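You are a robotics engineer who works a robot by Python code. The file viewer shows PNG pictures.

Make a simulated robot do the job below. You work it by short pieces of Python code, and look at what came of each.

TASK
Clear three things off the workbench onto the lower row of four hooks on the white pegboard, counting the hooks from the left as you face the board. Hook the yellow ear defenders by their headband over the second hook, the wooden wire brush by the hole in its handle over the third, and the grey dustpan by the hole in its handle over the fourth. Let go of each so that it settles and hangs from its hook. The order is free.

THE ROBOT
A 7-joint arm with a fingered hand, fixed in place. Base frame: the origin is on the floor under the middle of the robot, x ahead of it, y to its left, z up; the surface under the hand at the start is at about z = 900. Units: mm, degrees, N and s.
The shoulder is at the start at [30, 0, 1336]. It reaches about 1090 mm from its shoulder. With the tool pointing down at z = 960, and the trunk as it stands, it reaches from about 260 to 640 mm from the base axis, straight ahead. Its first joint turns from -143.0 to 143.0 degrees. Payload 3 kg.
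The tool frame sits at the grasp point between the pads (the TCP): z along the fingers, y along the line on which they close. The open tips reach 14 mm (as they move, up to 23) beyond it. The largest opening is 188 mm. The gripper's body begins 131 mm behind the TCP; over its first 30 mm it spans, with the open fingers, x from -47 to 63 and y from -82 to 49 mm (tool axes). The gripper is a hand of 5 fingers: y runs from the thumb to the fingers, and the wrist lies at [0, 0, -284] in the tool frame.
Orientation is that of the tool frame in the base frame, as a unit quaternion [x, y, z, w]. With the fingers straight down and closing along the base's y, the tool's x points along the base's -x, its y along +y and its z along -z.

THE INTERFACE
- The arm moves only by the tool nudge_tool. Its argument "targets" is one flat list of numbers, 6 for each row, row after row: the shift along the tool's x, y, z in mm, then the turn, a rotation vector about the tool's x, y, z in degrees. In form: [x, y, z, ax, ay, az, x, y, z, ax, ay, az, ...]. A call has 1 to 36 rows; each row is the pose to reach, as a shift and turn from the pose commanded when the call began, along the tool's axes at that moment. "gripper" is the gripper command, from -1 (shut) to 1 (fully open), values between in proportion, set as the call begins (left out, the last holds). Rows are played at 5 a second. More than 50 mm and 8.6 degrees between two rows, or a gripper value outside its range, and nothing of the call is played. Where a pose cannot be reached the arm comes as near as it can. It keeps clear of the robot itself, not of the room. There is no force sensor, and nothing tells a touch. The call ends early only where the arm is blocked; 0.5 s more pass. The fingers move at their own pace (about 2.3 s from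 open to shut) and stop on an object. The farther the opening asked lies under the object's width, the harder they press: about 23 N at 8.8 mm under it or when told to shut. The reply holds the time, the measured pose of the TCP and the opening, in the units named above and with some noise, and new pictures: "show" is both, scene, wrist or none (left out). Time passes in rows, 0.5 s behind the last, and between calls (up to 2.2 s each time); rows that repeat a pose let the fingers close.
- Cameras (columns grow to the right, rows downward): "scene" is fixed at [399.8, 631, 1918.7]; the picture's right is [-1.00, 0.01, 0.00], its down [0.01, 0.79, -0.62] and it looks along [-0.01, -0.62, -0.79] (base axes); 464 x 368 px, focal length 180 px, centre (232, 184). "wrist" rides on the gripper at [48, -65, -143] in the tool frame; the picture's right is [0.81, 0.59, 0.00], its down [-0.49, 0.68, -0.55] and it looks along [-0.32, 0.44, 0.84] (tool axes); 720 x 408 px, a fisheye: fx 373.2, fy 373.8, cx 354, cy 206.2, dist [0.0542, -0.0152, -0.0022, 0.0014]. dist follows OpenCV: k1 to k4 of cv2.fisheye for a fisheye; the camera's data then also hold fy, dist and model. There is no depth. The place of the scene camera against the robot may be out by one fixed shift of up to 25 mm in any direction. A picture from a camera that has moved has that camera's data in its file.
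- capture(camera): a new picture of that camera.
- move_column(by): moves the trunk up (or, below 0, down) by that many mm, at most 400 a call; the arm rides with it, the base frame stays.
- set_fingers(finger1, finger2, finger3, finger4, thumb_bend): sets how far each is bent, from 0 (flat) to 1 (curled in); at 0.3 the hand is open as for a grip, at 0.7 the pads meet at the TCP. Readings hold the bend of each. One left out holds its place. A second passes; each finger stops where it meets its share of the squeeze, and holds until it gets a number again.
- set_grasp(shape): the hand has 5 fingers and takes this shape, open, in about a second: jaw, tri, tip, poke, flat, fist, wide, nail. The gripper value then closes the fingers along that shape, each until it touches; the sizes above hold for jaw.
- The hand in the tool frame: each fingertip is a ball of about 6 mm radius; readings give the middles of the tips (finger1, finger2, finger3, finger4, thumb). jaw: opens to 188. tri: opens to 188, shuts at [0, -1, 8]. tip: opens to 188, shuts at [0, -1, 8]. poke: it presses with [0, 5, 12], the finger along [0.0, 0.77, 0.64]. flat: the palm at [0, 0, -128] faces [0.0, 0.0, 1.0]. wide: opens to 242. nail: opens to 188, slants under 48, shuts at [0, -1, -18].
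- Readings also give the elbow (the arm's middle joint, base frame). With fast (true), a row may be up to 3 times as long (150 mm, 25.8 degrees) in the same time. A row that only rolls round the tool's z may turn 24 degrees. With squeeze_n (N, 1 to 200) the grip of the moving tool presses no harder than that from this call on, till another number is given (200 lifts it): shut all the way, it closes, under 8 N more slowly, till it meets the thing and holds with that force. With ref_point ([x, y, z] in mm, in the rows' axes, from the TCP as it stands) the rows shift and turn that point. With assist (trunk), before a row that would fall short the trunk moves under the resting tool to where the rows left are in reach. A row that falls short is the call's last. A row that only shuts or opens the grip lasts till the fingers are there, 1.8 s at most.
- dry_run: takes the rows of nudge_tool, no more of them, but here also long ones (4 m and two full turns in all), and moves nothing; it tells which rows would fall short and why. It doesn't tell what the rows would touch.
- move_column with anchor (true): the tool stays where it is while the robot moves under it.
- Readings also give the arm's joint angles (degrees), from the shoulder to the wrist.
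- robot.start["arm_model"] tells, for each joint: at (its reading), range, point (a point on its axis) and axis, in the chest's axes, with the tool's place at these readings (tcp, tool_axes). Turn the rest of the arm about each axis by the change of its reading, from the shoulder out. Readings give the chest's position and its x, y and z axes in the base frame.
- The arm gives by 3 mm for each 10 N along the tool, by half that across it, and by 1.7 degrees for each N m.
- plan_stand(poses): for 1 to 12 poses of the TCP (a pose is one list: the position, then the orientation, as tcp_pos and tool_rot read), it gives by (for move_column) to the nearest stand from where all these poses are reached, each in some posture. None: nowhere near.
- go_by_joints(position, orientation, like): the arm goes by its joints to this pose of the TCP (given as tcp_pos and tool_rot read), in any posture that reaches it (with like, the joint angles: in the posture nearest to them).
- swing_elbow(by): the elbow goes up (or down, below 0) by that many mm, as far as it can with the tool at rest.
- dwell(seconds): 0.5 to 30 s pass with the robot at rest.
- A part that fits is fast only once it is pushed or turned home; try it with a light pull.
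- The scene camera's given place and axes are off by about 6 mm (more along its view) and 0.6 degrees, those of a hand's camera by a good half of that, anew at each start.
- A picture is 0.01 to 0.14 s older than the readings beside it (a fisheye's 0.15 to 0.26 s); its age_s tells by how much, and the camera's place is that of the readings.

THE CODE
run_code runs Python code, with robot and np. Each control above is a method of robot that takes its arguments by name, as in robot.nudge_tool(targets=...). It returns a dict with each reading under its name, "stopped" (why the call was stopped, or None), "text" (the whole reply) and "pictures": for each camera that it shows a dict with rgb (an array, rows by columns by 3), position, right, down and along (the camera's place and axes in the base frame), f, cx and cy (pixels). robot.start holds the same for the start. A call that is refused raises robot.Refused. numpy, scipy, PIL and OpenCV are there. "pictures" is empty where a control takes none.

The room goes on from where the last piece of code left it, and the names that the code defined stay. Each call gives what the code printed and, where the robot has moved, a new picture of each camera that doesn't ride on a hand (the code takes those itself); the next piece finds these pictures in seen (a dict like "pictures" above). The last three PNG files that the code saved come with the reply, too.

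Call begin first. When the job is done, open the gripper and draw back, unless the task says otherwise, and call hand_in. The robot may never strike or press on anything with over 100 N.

Request:
begin()

```text
The code runs in /workdir/runs/start0.
time: 0.0
tcp_pos: [432.8, -181.7, 1535.1]
tool_rot: [0.0, 1.0, 0.0, 0.001]
width: 187.8
shape: jaw
bend: [0.3, 0.3, 0.3, 0.3, 0.3]
fingertips: [[95.4, -31.2, 7.8], [59.2, 80.7, 7.8], [-59.2, 81.3, 8.5], [-94.7, -31.3, 7.9], [0.5, -100.3, 8.1]]
joint angles: [11.0, 9.0, 6.5, 8.5, -13.1, 39.2, -113.1]
elbow: [247.6, -104.5, 1826.3]
trunk travel left (down, up): [-444.0, 46.0]
chest position: [0.8, -0.1, 1421.3]
chest axes: [[1.0, 0.0, 0.0], [0.0, 1.0, 0.0], [0.0, 0.0, 1.0]]
at 0 s; pictures: scene
```

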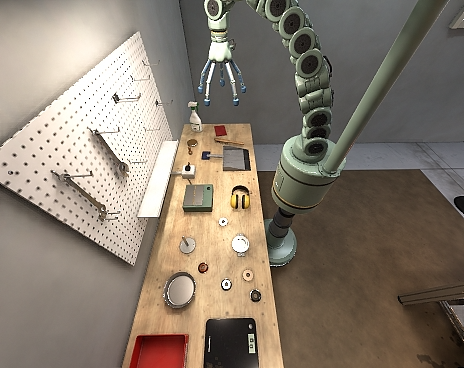

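```python
import json, os
from PIL import Image
print(os.getcwd())
for k,v in robot.start.items():
    if k!='pictures': print(k, v)
for k,v in robot.start['pictures'].items():
    print(k, {a:b for a,b in v.items() if a!='rgb'})
sc=robot.start['pictures']['scene']
Image.fromarray(sc['rgb']).resize((464*3,368*3),Image.LANCZOS).save('scene.png')
r=robot.capture(camera='wrist')
print(r.keys())
w=r['pictures']['wrist']
print({a:b for a,b in w.items() if a!='rgb'})
Image.fromarray(w['rgb']).resize((1440,816),Image.LANCZOS).save('wrist.png')
```

```text
/workdir/runs/start0
stopped None
text time: 0.0
tcp_pos: [432.8, -181.7, 1535.1]
tool_rot: [0.0, 1.0, 0.0, 0.001]
width: 187.8
shape: jaw
bend: [0.3, 0.3, 0.3, 0.3, 0.3]
fingertips: [[95.4, -31.2, 7.8], [59.2, 80.7, 7.8], [-59.2, 81.3, 8.5], [-94.7, -31.3, 7.9], [0.5, -100.3, 8.1]]
joint angles: [11.0, 9.0, 6.5, 8.5, -13.1, 39.2, -113.1]
elbow: [247.6, -104.5, 1826.3]
trunk travel left (down, up): [-444.0, 46.0]
chest position: [0.8, -0.1, 1421.3]
chest axes: [[1.0, 0.0, 0.0], [0.0, 1.0, 0.0], [0.0, 0.0, 1.0]]
time 0.0
tcp_pos [432.8, -181.7, 1535.1]
tool_rot [0.0, 1.0, 0.0, 0.001]
width 187.8
shape jaw
bend [0.3, 0.3, 0.3, 0.3, 0.3]
fingertips [[95.4, -31.2, 7.8], [59.2, 80.7, 7.8], [-59.2, 81.3, 8.5], [-94.7, -31.3, 7.9], [0.5, -100.3, 8.1]]
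joint angles [11.0, 9.0, 6.5, 8.5, -13.1, 39.2, -113.1]
elbow [247.6, -104.5, 1826.3]
trunk travel left (down, up) [-444.0, 46.0]
chest position [0.8, -0.1, 1421.3]
chest axes [[1.0, 0.0, 0.0], [0.0, 1.0, 0.0], [0.0, 0.0, 1.0]]
arm_model {'at': [10.96, 9.04, 6.53, 8.52, -13.09, 39.18, -113.12], 'range': [[-141.0, 141.0], [-24.0, 37.0], [-36.0, 36.0], [-17.0, 37.0], [-164.0, 164.0], [-39.0, 39.0], [-172.0, 172.0]], 'point': [[30.0, 0.0, -85.0], [57.8, -5.4, 117.5], [110.6, -22.6, 225.0], [248.6, -103.0, 403.0], [298.0, -124.1, 431.1], [433.7, -182.1, 397.9], [433.7, -182.1, 337.9]], 'axis': [[0.0, 0.0, -1.0], [0.5703, 2.9453, 0.0], [1.7474, -0.3383, -0.9122], [1.1452, 3.7473, 0.8039], [0.8153, -0.3484, 0.4625], [1.1786, 2.7588, 0.0003], [-0.0001, 0.0002, -1.0]], 'slides': [False, False, False, False, False, False, False], 'tcp': [433.7, -182.0, 114.0], 'tool_axes': [[-1.0, 0.0002, 0.0001], [0.0002, 1.0, 0.0002], [-0.0001, 0.0002, -1.0]]}
scene {'position': array([ 399.8,  631. , 1918.7]), 'right': array([-0.9999,  0.0118,  0.    ]), 'down': array([ 0.0093,  0.7876, -0.6162]), 'along': array([-0.0073, -0.6161, -0.7876]), 'f': 180.5, 'cx': 232.0, 'cy': 184.0, 'age_s': 0.035}
wrist {'position': array([ 386.2, -247.3, 1676.8]), 'right': array([-8.089e-01,  5.878e-01, -3.000e-04]), 'down': array([0.4928, 0.6783, 0.545 ]), 'along': array([ 0.3206,  0.4408, -0.8384]), 'f': 373.2, 'cx': 354.0, 'cy': 206.2, 'fy': 373.8, 'dist': array([ 0.0542, -0.0152, -0.0022,  0.0014]), 'model': 'fisheye', 'age_s': 0.201}
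dict_keys(['stopped', 'text', 'taken', 'pictures'])
{'position': array([ 386.2, -247.3, 1676.8]), 'right': array([-8.089e-01,  5.878e-01, -3.000e-04]), 'down': array([0.4928, 0.6783, 0.545 ]), 'along': array([ 0.3206,  0.4408, -0.8384]), 'f': 373.2, 'cx': 354.0, 'cy': 206.2, 'fy': 373.8, 'dist': array([ 0.0542, -0.0152, -0.0022,  0.0014]), 'model': 'fisheye', 'age_s': 0.201}
at 0 s; pictures: scene.png, wrist.png
```

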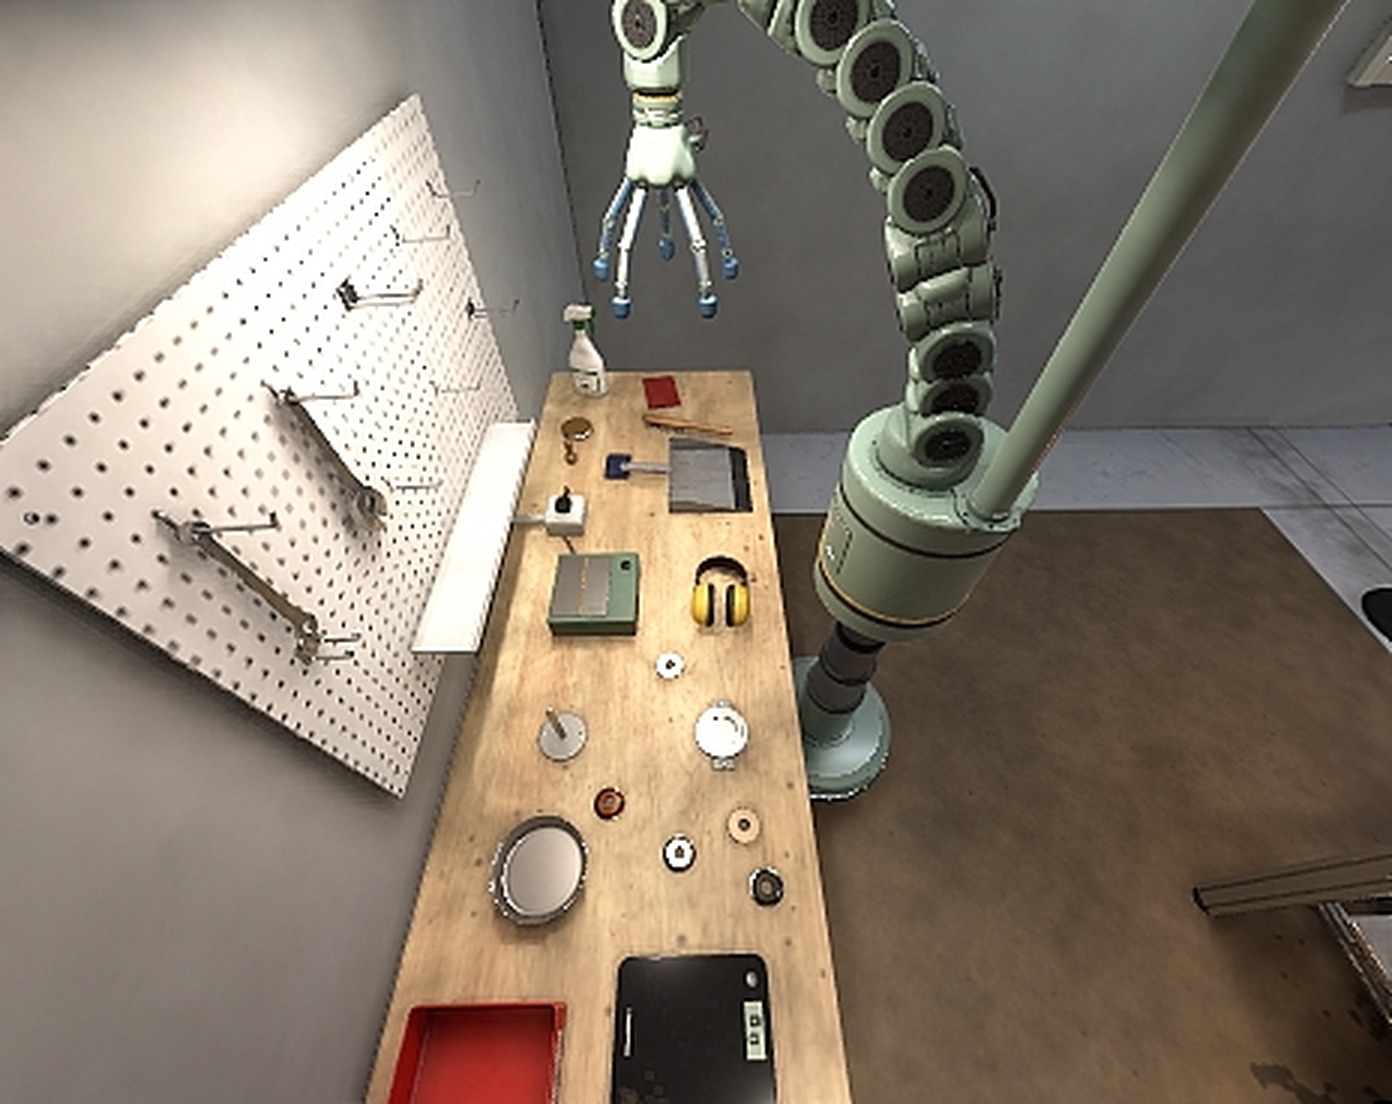

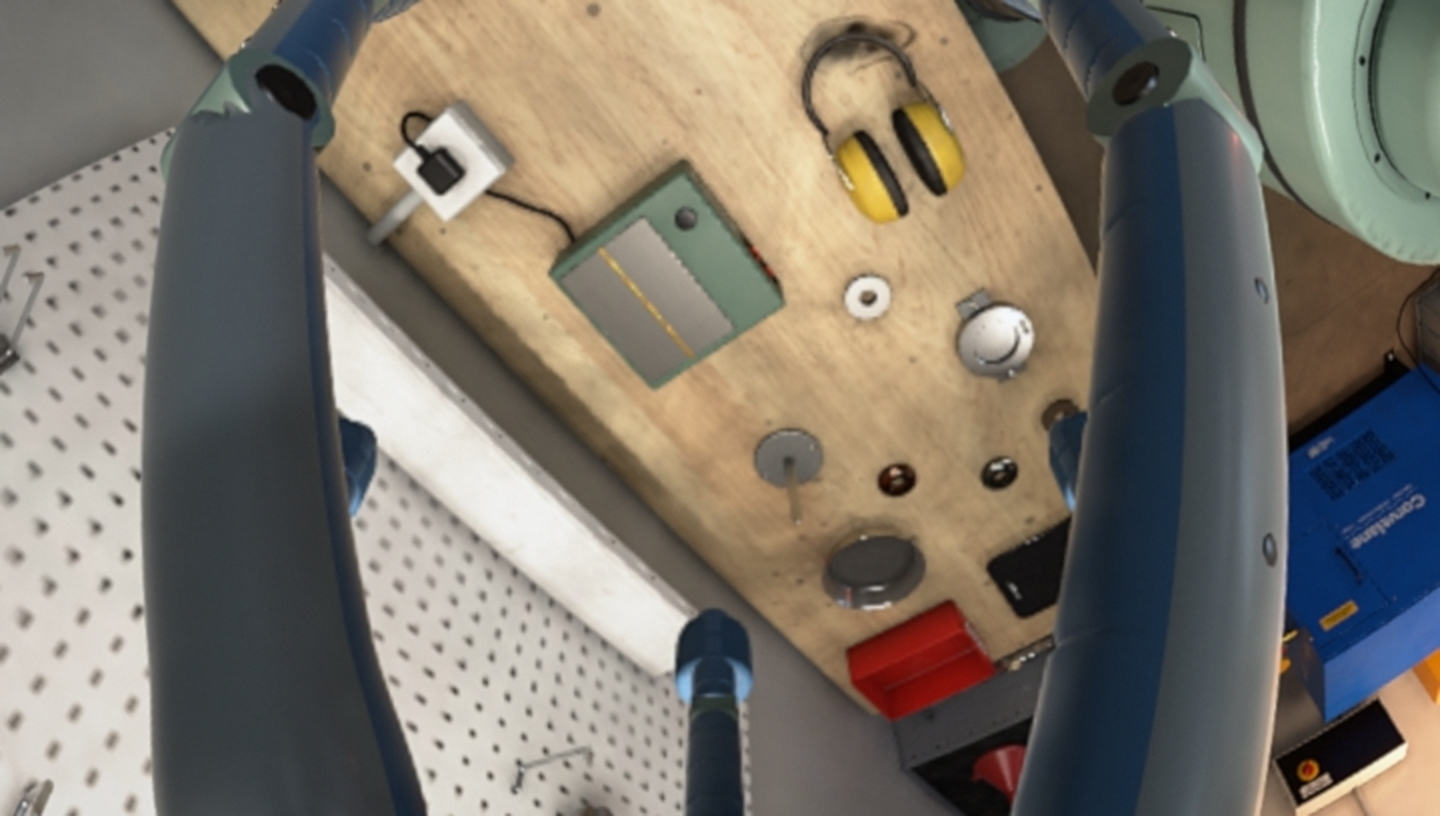

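```python
import cv2, pickle
from scipy.spatial.transform import Rotation as Rot, Slerp
from PIL import ImageDraw
np.set_printoptions(precision=1, suppress=True, linewidth=150)
def ray(p,u,v):
    if p.get('model')=='fisheye':
        xd=(u-p['cx'])/p['f']; yd=(v-p['cy'])/p['fy']
        td=np.hypot(xd,yd); k=p['dist']; t=td
        for _ in range(20):
            f=t*(1+k[0]*t**2+k[1]*t**4+k[2]*t**6+k[3]*t**8)-td
            df=1+3*k[0]*t**2+5*k[1]*t**4+7*k[2]*t**6+9*k[3]*t**8
            t-=f/df
        s=np.sin(t)/td if td>1e-9 else 1
        d=xd*s*np.array(p['right'])+yd*s*np.array(p['down'])+np.cos(t)*np.array(p['along'])
    else:
        d=(u-p['cx'])/p['f']*np.array(p['right'])+(v-p['cy'])/p['f']*np.array(p['down'])+np.array(p['along'])
    return np.array(p['position'],float), d/np.linalg.norm(d)
def proj(p,P):
    P=np.asarray(P,float); d=P-np.array(p['position'])
    x=d@np.array(p['right']); y=d@np.array(p['down']); z=d@np.array(p['along'])
    if p.get('model')=='fisheye':
        r=np.hypot(x,y); t=np.arctan2(r,z); k=p['dist']
        td=t*(1+k[0]*t**2+k[1]*t**4+k[2]*t**6+k[3]*t**8)
        return np.stack([p['cx']+p['f']*td*x/np.maximum(r,1e-9), p['cy']+p['fy']*td*y/np.maximum(r,1e-9)],-1)
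    return np.stack([p['cx']+p['f']*x/z,p['cy']+p['f']*y/z],-1)
def hit(p,u,v,val=900,ax=2):
    o,d=ray(p,u,v); return o+d*(val-o[ax])/d[ax]
def tri(obs):
    A=np.zeros((3,3)); b=np.zeros(3)
    for p,u,v in obs:
        o,d=ray(p,u,v); M=np.eye(3)-np.outer(d,d); A+=M; b+=M@o
    X=np.linalg.solve(A,b)
    return X,[np.round(proj(p,X)-[u,v],1).tolist() for p,u,v in obs]
def S(u,v,s=3): return ((u+.5)/s-.5,(v+.5)/s-.5)
for n,(u,v) in dict(ear=(720,600),band=(720,562),pan=(710,475),panh=(615,466),br1=(645,418),br2=(730,431),c1=(553,372),c2=(750,372),c3=(850,1100),c4=(368,1100),spray=(590,392),plug=(565,525),box=(595,625)).items():
    print(n,hit(sc,*S(u,v)))
for x in (740,770,800,830):
    print(x,[hit(sc,*S(u,v),x,0) for u,v in [(415,93),(402,797),(530,420),(415,650),(300,650),(388,487),(437,388),(470,310)]])
```

```text
ear [340.5 -31.8 900. ]
band [ 336.4 -138.3  900. ]
pan [ 352.2 -432.1  900. ]
panh [ 610.8 -470.3  900. ]
br1 [ 538.6 -676.3  900. ]
br2 [ 289.4 -613.9  900. ]
c1 [ 847.3 -914.7  900. ]
c2 [ 210.2 -907.1  900. ]
c3 [197.2 763.1 900. ]
c4 [840.2 755.5 900. ]
spray [ 715.9 -806.1  900. ]
plug [ 717.9 -258.2  900. ]
box [613.4  29.3 900. ]
740 [array([ 740. , -238. , 1740.9]), array([ 740. ,  462.9, 1249.6]), array([ 740. , -294.9, 1194.3]), array([ 740. ,  313.2, 1325.6]), array([ 740. ,  404.8, 1498.7]), array([ 740. ,  196. , 1487.5]), array([ 740. ,    7.2, 1484.5]), array([ 740. , -182.2, 1492.2])]
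770 [array([ 770. , -314.6, 1725.3]), array([ 770. ,  448.1, 1190.6]), array([ 770. , -376.5, 1130.4]), array([ 770. ,  285.2, 1273.3]), array([ 770. ,  384.9, 1461.7]), array([ 770. ,  157.6, 1449.5]), array([ 770. ,  -47.8, 1446.2]), array([ 770. , -253.9, 1454.6])]
800 [array([ 800. , -391.3, 1709.6]), array([ 800. ,  433.2, 1131.6]), array([ 800. , -458.2, 1066.5]), array([ 800. ,  257.2, 1221. ]), array([ 800. ,  364.9, 1424.7]), array([ 800. ,  119.3, 1411.5]), array([ 800. , -102.8, 1407.9]), array([ 800. , -325.6, 1417. ])]
830 [array([ 830. , -467.9, 1693.9]), array([ 830. ,  418.4, 1072.6]), array([ 830. , -539.8, 1002.6]), array([ 830. ,  229.1, 1168.7]), array([ 830. ,  345. , 1387.6]), array([ 830. ,   80.9, 1373.4]), array([ 830. , -157.8, 1369.6]), array([ 830. , -397.3, 1379.4])]
at 0 s; pictures: none, as the robot has not moved
```

```python
last=dict(robot.start)
def upd(r):
    global last
    if 'tcp_pos' in r: last=r
    return r
def pose():
    return np.array(last['tcp_pos'],float), Rot.from_quat(last['tool_rot'])
def Rzy(z,y):
    z=np.array(z,float); z/=np.linalg.norm(z); y=np.array(y,float); y-=z*(y@z); y/=np.linalg.norm(y)
    return Rot.from_matrix(np.stack([np.cross(y,z),y,z],1))
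def path_rows(wps,step=40,astep=7,start=None):
    p0,R0=start if start is not None else pose()
    rows=[]; pa,Ra=p0,R0
    for pb,Rb in wps:
        pb=np.array(pb,float)
        if Rb is None: Rb=Ra
        rv=(Ra.inv()*Rb).as_rotvec()
        n=max(1,int(np.ceil(max(np.linalg.norm(pb-pa)/step,np.degrees(np.linalg.norm(rv))/astep))))
        for i in range(1,n+1):
            t=i/n; p=pa+(pb-pa)*t; R=Ra*Rot.from_rotvec(rv*t)
            rows.append((p,R))
        pa,Ra=pb,Rb
    return rows
def rel(rows,p0,R0):
    out=[]
    for p,R in rows:
        out+=list(R0.inv().apply(p-p0))+list(np.degrees((R0.inv()*R).as_rotvec()))
    return [float(a) for a in out]
def status(r=None):
    r=r or last
    R=Rot.from_quat(r['tool_rot']).as_matrix()
    print('t',r['time'],'pos',r['tcp_pos'],'z',np.round(R[:,2],3).tolist(),'y',np.round(R[:,1],3).tolist(),'w',r['width'],'J',r['joint angles'],'trunk',r['trunk travel left (down, up)'],'stopped',r['stopped'])
def dry(wps):
    p0,R0=pose()
    rows=[(np.array(p,float),R) for p,R in wps]
    r=robot.dry_run(targets=rel(rows,p0,R0)); print(r['text']); return r
CAMP=np.array([48,-65,-143.]); CAMA=np.array([-0.3206,0.4408,0.8384])
pics={}
def snap(name,cam='wrist',s=2,save=True):
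    p=robot.capture(camera=cam)['pictures'][cam]; p=dict(p); p['tcp']=pose(); pics[name]=p
    if save:
        im=Image.fromarray(p['rgb']); im.resize((im.width*s,im.height*s),Image.LANCZOS).save(name+'.png')
    return p
def crop(p,u0,v0,u1,v1,name,s=6,marks=None,grid=10):
    if isinstance(p,str): p=pics[p]
    im=Image.fromarray(p['rgb']).crop((u0,v0,u1,v1)).resize(((u1-u0)*s,(v1-v0)*s),Image.BICUBIC)
    d=ImageDraw.Draw(im)
    if grid:
        for u in range((u0//grid+1)*grid,u1,grid):
            x=(u-u0+.5)*s; d.line([x,0,x,8],fill=(255,0,0)); d.text((x+2,8),str(u),fill=(255,0,0))
        for v in range((v0//grid+1)*grid,v1,grid):
            y=(v-v0+.5)*s; d.line([0,y,8,y],fill=(255,0,0)); d.text((10,y-5),str(v),fill=(255,0,0))
    if marks is not None:
        for P in marks:
            u,v=proj(p,P) if len(P)==3 else P
            x=(u-u0+.5)*s; y=(v-v0+.5)*s; d.ellipse([x-3,y-3,x+3,y+3],outline=(0,255,0))
    if name: im.save(name+'.png')
    return im
Rf=Rzy([1,0,0],[0,0,-1])
for yy in ([0,0,-1],[0,1,0],[0,-1,0],[0,0,1]):
  for P in ([550,-180,1400],[740,120,1250],[740,-400,1250]):
    R=Rzy([1,0,0],yy)
    print(yy,P,robot.plan_stand(poses=[list(P)+R.as_quat().tolist()])['text'])
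```

```text
[0, 0, -1] [550, -180, 1400] by: -300.0
[0, 0, -1] [740, 120, 1250] by: 0.0
[0, 0, -1] [740, -400, 1250] by: 0.0
[0, 1, 0] [550, -180, 1400] by: -300.0
[0, 1, 0] [740, 120, 1250] by: 0.0
[0, 1, 0] [740, -400, 1250] by: 0.0
[0, -1, 0] [550, -180, 1400] by: -300.0
[0, -1, 0] [740, 120, 1250] by: 0.0
[0, -1, 0] [740, -400, 1250] by: 0.0
[0, 0, 1] [550, -180, 1400] by: -300.0
[0, 0, 1] [740, 120, 1250] by: 0.0
[0, 0, 1] [740, -400, 1250] by: 0.0
at 0 s; pictures: scene
```

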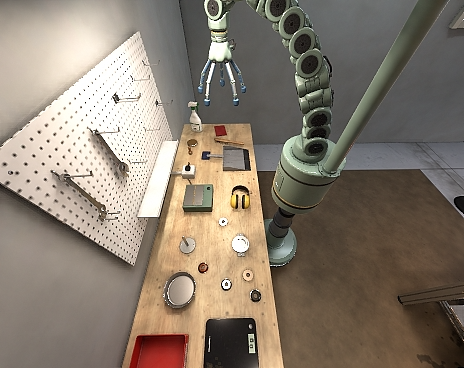

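```python
def go(wps,step=40,astep=7,verbose=True,**kw):
    if not isinstance(wps,list): wps=[wps]
    rows=path_rows(wps,step,astep)
    r=None
    while rows:
        ch=rows[:36]; rows=rows[36:]
        p0,R0=pose()
        r=upd(robot.nudge_tool(targets=rel(ch,p0,R0),**kw))
        kw.pop('gripper',None)
        if r['stopped'] or np.linalg.norm(np.array(r['tcp_pos'])-ch[-1][0])>8:
            print('SHORT/STOP',r['text']); break
    if verbose: status(r)
    return r
def drypath(wps,step=60,astep=12):
    rows=path_rows(wps,step,astep)[:36]
    r=robot.dry_run(targets=rel(rows,*pose())); print(r['text']); return r
R1=Rzy([np.sin(np.radians(45)),0,-np.cos(np.radians(45))],[0,1,0])
r=drypath([([560,-182,1500],R1)])
print(r.keys())
```

```text
every row is in reach
fingertips at the last pose, as now bent (base frame): [[499.0, -213.0, 1427.0], [525.0, -101.0, 1452.0], [608.0, -101.0, 1536.0], [634.0, -213.0, 1561.0], [566.0, -282.0, 1494.0]]
dict_keys(['stopped', 'text', 'every row is in reach', 'fingertips at the last pose, as now bent (base frame)', 'pictures'])
at 0 s; pictures: scene
```

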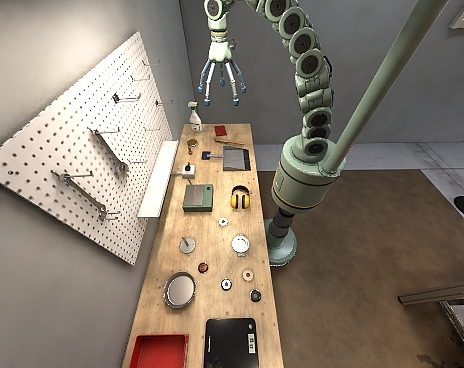

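```python
pics['w0']=w
r=go([([560,-182,1500],R1)])
snap('w1')
```

```text
t 2.0 pos [561.4, -182.9, 1498.8] z [0.704, 0.001, -0.71] y [-0.002, 1.0, -0.001] w 187.8 J [18.3, 1.5, 15.8, 25.6, -16.9, 10.6, -112.0] trunk [-444.0, 46.0] stopped None
at 2 s; pictures: scene, w1.png
```

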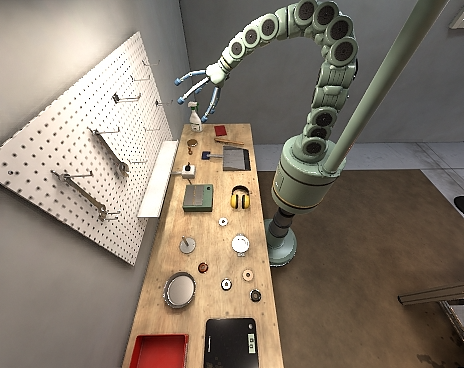

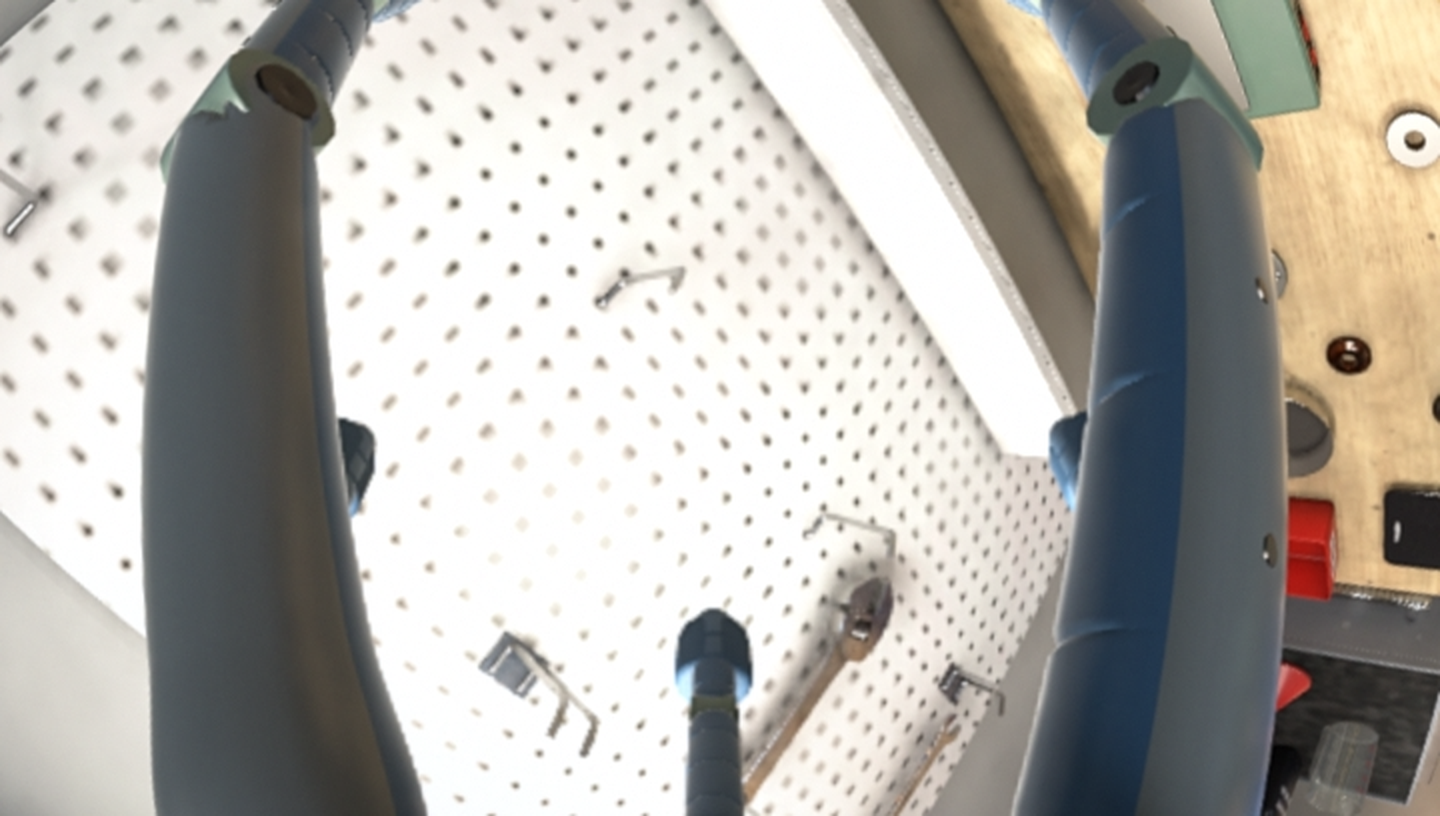

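```python
r=go([([560,-420,1450],R1)])
snap('w2')
r=go([([580,0,1400],R1)])
snap('w3')
```

```text
t 4.0 pos [557.2, -418.5, 1450.2] z [0.707, 0.003, -0.707] y [-0.004, 1.0, 0.0] w 187.8 J [9.7, 11.7, 29.9, 8.3, -5.5, 22.7, -153.4] trunk [-444.0, 46.0] stopped None
t 6.7 pos [584.2, -1.3, 1402.0] z [0.709, -0.006, -0.705] y [0.01, 1.0, 0.002] w 187.8 J [0.0, 2.6, -0.3, 32.1, 2.5, -0.5, -91.5] trunk [-444.0, 46.0] stopped None
at 7 s; pictures: scene, w2.png, w3.png
```

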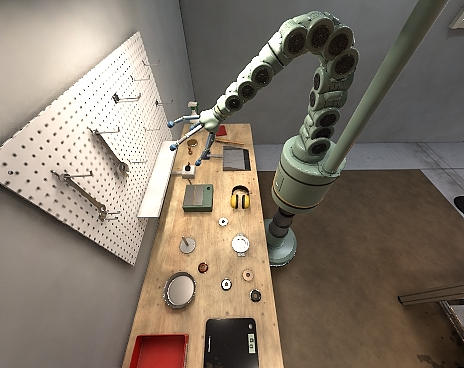

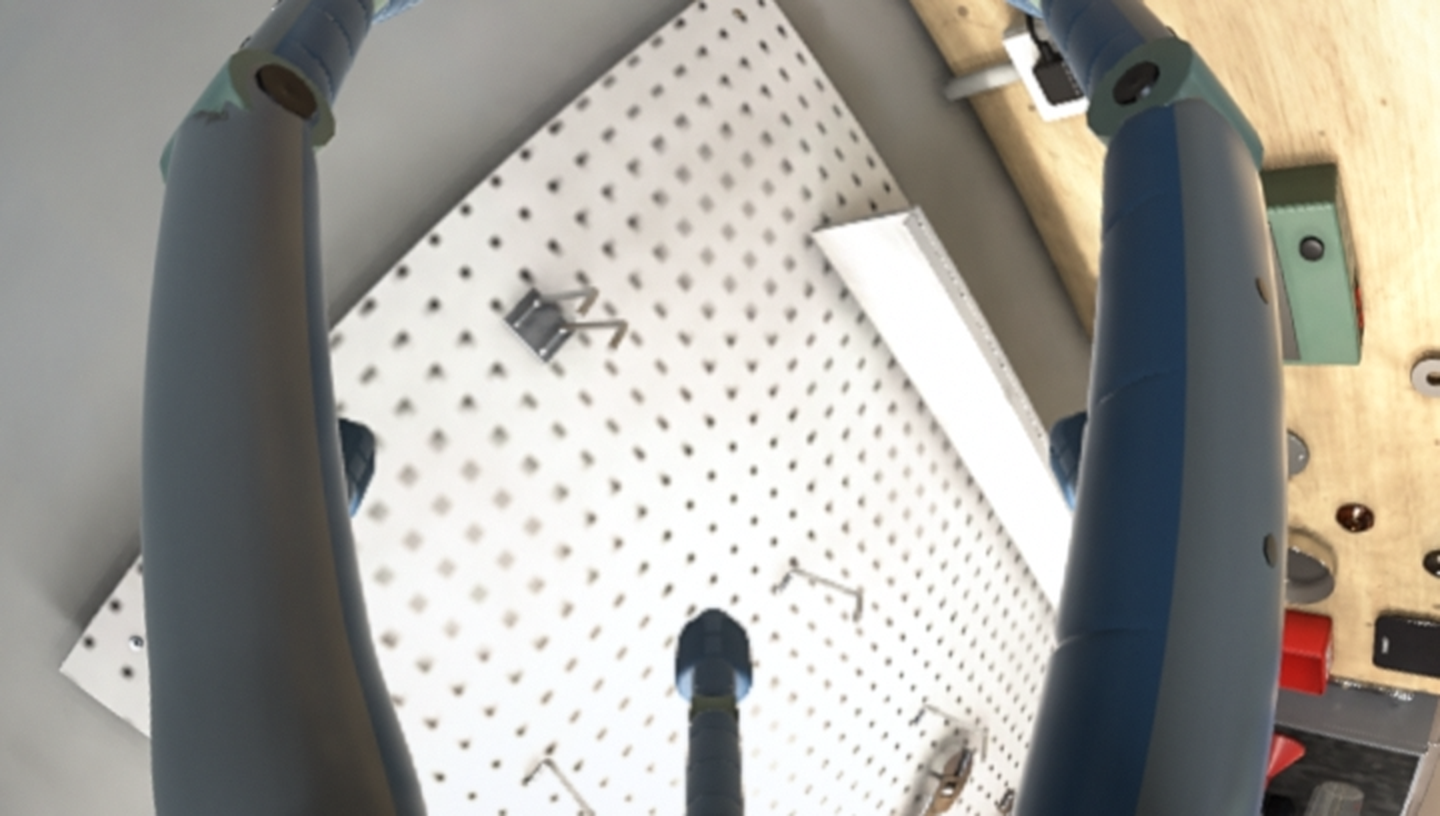

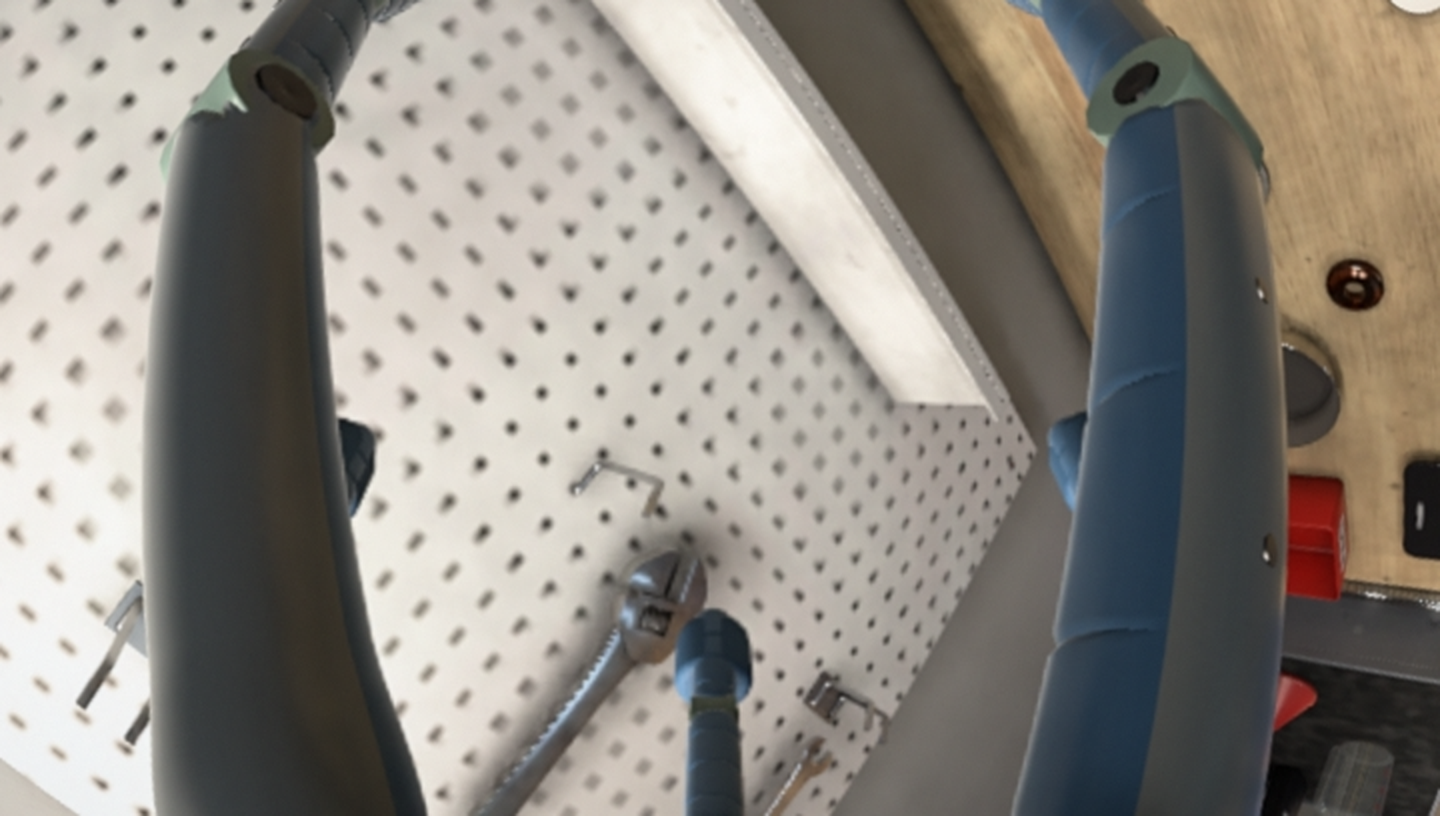

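```python
def sheet(ims,name,cols=None):
    cols=cols or len(ims); W=max(i.width for i in ims); H=max(i.height for i in ims)
    out=Image.new('RGB',(W*cols,H*((len(ims)+cols-1)//cols)))
    for k,i in enumerate(ims): out.paste(i,((k%cols)*W,(k//cols)*H))
    out.save(name+'.png')
sheet([crop('w1',290,110,360,170,None,8),crop('w2',375,265,445,325,None,8),crop('w1',390,240,460,300,None,8),crop('w3',275,210,345,270,None,8),crop('w2',245,130,325,190,None,8),crop(sc,140,85,190,125,None,12)],'a',2)
```

```text
at 7 s; pictures: a.png
```

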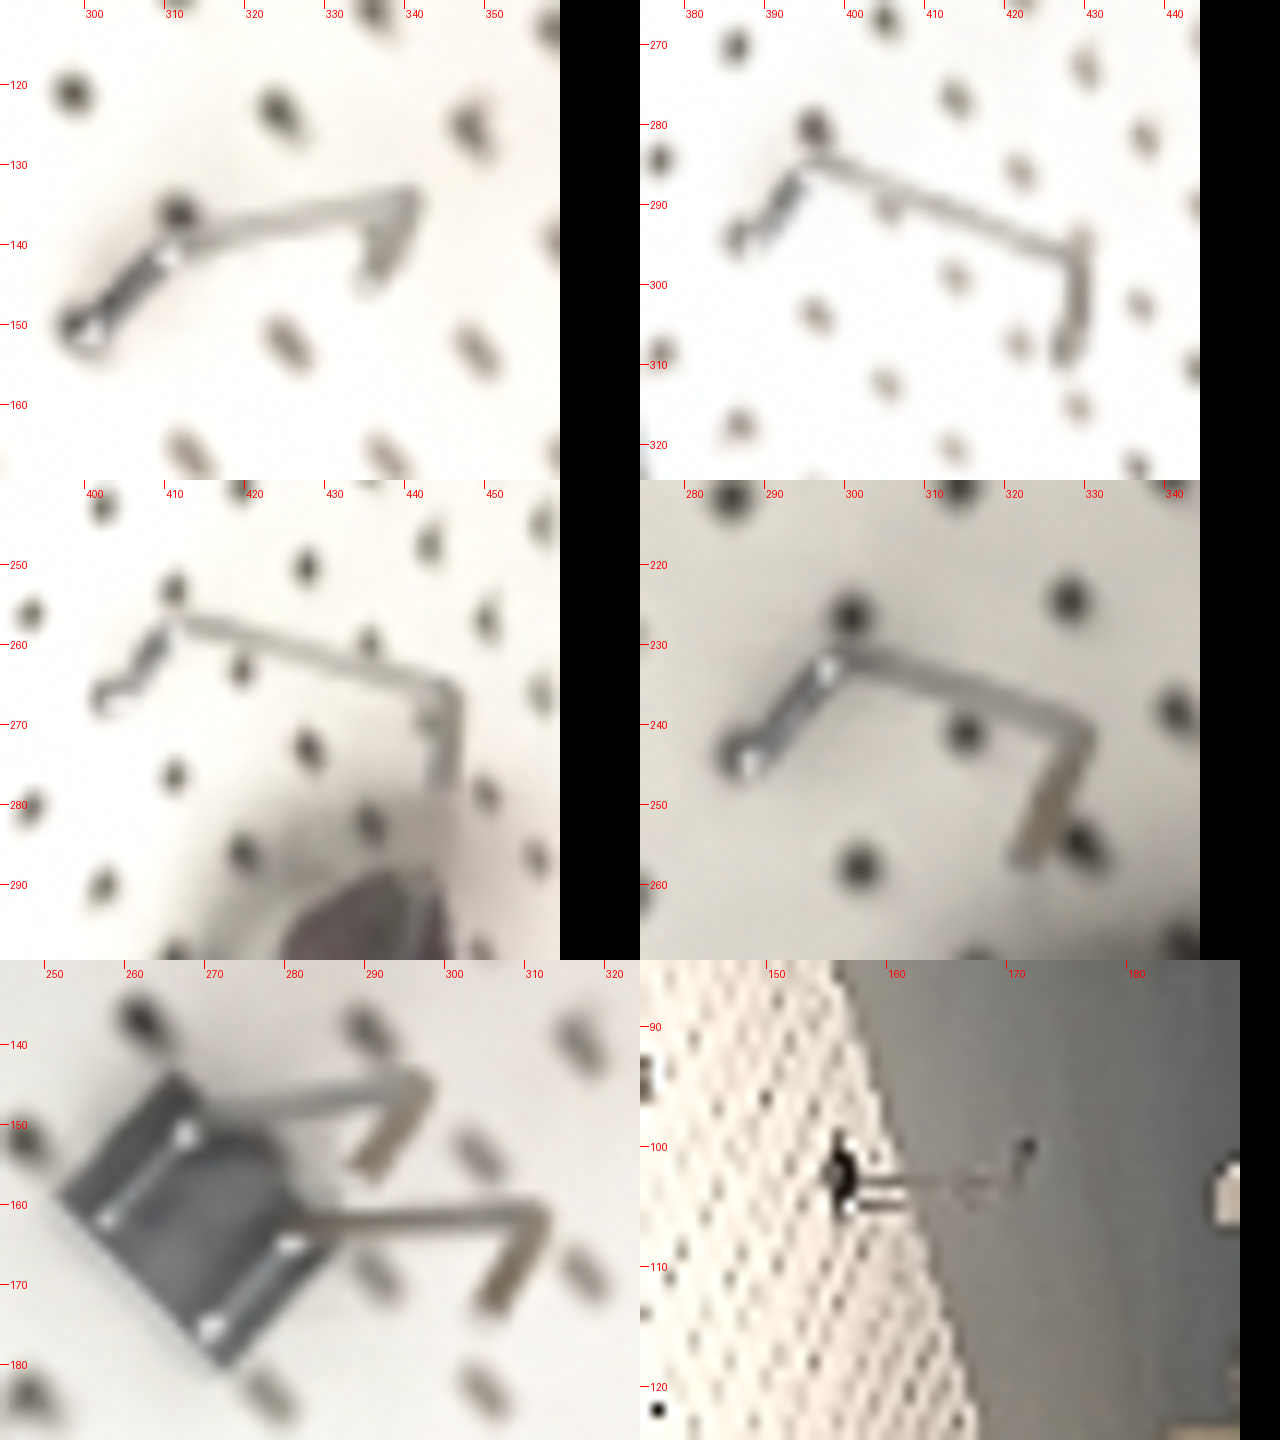

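```python
P=pics
print('h3 root',tri([(P['w1'],311,140.5),(P['w2'],395.5,284.5)]))
print('h3 bend',tri([(P['w1'],340.5,134.5),(P['w2'],429.5,297)]))
print('h3 tip',tri([(P['w1'],335.5,144.5),(P['w2'],427,309)]))
print('h2 root',tri([(P['w1'],411,257.3),(P['w3'],299,231.7)]))
print('h2 bend',tri([(P['w1'],446,266),(P['w3'],329.5,241)]))
print('h2 tip',tri([(P['w1'],444,278),(P['w3'],322,257)]))
print('h4 root',tri([(P['w2'],268.5,150),(sc,157,103)]),tri([(P['w2'],282,162.5),(sc,157,105)]))
```

```text
h3 root (array([ 821.4, -136. , 1374.4]), [[1.1, -0.6], [-0.9, 0.5]])
h3 bend (array([ 750.1, -137.3, 1378.2]), [[1.6, -0.9], [-1.3, 0.7]])
h3 tip (array([ 742.8, -136.8, 1394.6]), [[1.4, -0.8], [-1.1, 0.6]])
h2 root (array([ 823.6,   95.8, 1374.3]), [[-0.1, 0.7], [0.2, -0.9]])
h2 bend (array([ 752.8,   95.5, 1377.4]), [[-0.2, 1.0], [0.3, -1.3]])
h2 tip (array([ 744. ,   94.9, 1395.9]), [[-0.1, 0.9], [0.2, -1.3]])
h4 root (array([ 826.8, -400.2, 1375.7]), [[-1.6, 0.7], [0.2, 0.3]]) (array([ 822.1, -379.3, 1375.1]), [[-1.4, 0.6], [0.2, 0.3]])
at 7 s; pictures: none, as the robot has not moved
```

```python
RD=Rzy([0,0,-1],[0,1,0])
def Rdown(yaw,tilt=None):
    return Rot.from_euler('z',yaw,degrees=True)*RD
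r=drypath([([480,-200,1350],Rdown(0)),([400,-550,1250],Rdown(-60))])
for P_ in ([400,-650,905],[540,-470,905],[340,-100,930]):
    for yaw in (0,-90,90,180):
        print(P_,yaw,robot.plan_stand(poses=[list(P_)+Rdown(yaw).as_quat().tolist()])['text'])
```

```text
would fall short: row 11 (row 11: joint 6 at its end (1 is at the shoulder); short by 35.0 mm and 5.0 degrees; no clear posture reaches the last pose from here; it does with the tool turned by [-4.0, -15.0, 0.0] degrees about the base axes; with assist the robot looks for a place from which the rows are in reach)
fingertips at the last pose, as now bent (base frame): [[327.0, -484.0, 1242.0], [442.0, -459.0, 1242.0], [502.0, -561.0, 1242.0], [423.0, -648.0, 1242.0], [316.0, -601.0, 1242.0]]
[400, -650, 905] 0 by: None
[400, -650, 905] -90 by: None
[400, -650, 905] 90 by: None
[400, -650, 905] 180 by: None
[540, -470, 905] 0 by: None
[540, -470, 905] -90 by: None
[540, -470, 905] 90 by: None
[540, -470, 905] 180 by: None
[340, -100, 930] 0 by: 0.0
[340, -100, 930] -90 by: 0.0
[340, -100, 930] 90 by: 0.0
[340, -100, 930] 180 by: 0.0
at 7 s; pictures: scene
```

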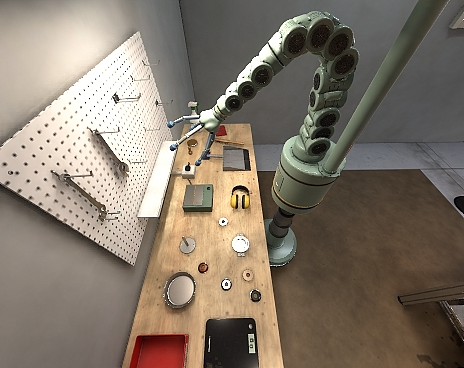

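```python
def lean(R,az,deg):
    # lean fingers outward toward azimuth az by deg
    ax=np.array([np.sin(np.radians(az)),-np.cos(np.radians(az)),0])
    return Rot.from_rotvec(ax*np.radians(deg))*R
Rv=lean(Rdown(-70),-55,10)
print(Rv.apply([0,0,1]),Rv.apply(CAMA)*100)
wp=[([480,-200,1350],Rdown(-20)),([330,-480,1200],Rv)]
r=drypath(wp)
if r['every row is in reach'] if 'every row is in reach' in r else False: pass
print({k:v for k,v in r.items() if k!='text'})
```

```text
[ 0.1 -0.1 -1. ] [ 60.4 -26.4 -75.2]
every row is in reach
fingertips at the last pose, as now bent (base frame): [[271.0, -405.0, 1175.0], [388.0, -399.0, 1185.0], [428.0, -508.0, 1205.0], [336.0, -581.0, 1207.0], [239.0, -517.0, 1188.0]]
{'stopped': None, 'every row is in reach': '', 'fingertips at the last pose, as now bent (base frame)': [[271.0, -405.0, 1175.0], [388.0, -399.0, 1185.0], [428.0, -508.0, 1205.0], [336.0, -581.0, 1207.0], [239.0, -517.0, 1188.0]], 'pictures': {}}
at 7 s; pictures: scene
```

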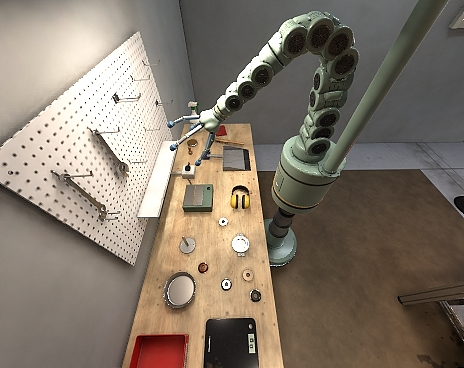

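```python
def ok(wps):
    rows=path_rows(wps,60,12)[:36]
    r=robot.dry_run(targets=rel(rows,*pose()))
    if 'every row is in reach' not in r: print(r['text']); return False
    return True
Rv=Rdown(-110)
wp=[([480,-200,1350],Rdown(-20)),([330,-400,1200],Rv)]
if ok(wp):
    go(wp); upd(robot.dwell(seconds=0.5)); snap('w4')
```

```text
t 11.2 pos [331.6, -400.2, 1199.1] z [-0.001, 0.002, -1.0] y [0.941, -0.339, -0.002] w 187.8 J [51.5, 15.8, 1.6, 20.0, -2.6, 17.5, -32.5] trunk [-444.0, 46.0] stopped None
at 12 s; pictures: scene, w4.png
```

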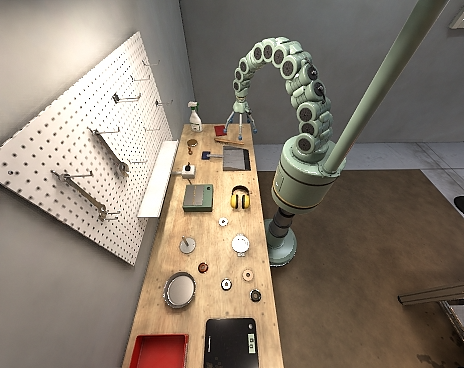

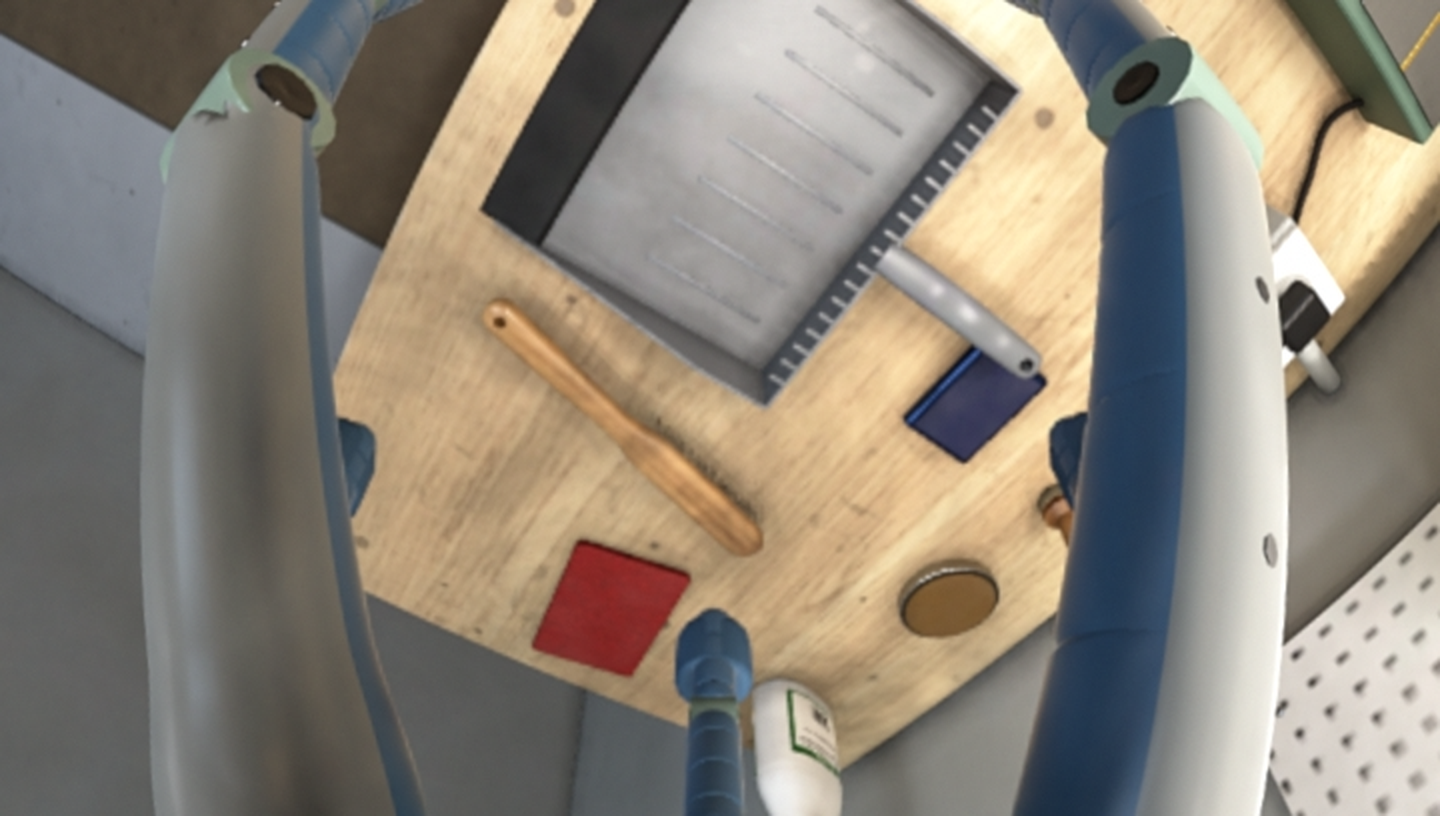

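```python
def look(name,pos,R,via=None):
    wp=(via or [])+[(pos,R)]
    if ok(wp):
        go(wp); upd(robot.dwell(seconds=0.5)); return snap(name)
look('w5',[330,-540,1040],Rdown(-125))
look('w6',[480,-400,1080],Rdown(-90))
look('w7',[420,-470,1060],Rdown(-175))
```

```text
t 14.0 pos [328.9, -541.3, 1042.1] z [0.0, 0.0, -1.0] y [0.819, -0.573, 0.0] w 187.8 J [56.4, 30.8, 3.2, 4.7, 0.3, 22.9, -28.0] trunk [-444.0, 46.0] stopped None
t 16.7 pos [479.0, -399.9, 1078.6] z [-0.004, 0.001, -1.0] y [1.0, 0.004, -0.004] w 187.8 J [50.8, 27.5, -6.5, 8.2, 1.9, 21.5, -39.0] trunk [-455.0, 35.0] stopped None
t 20.4 pos [422.7, -468.1, 1059.9] z [-0.0, 0.002, -1.0] y [0.086, -0.996, -0.002] w 187.8 J [38.8, 30.0, 7.8, 5.8, 0.0, 22.3, 30.5] trunk [-455.0, 35.0] stopped None
at 21 s; pictures: scene, w5.png, w6.png, w7.png
```

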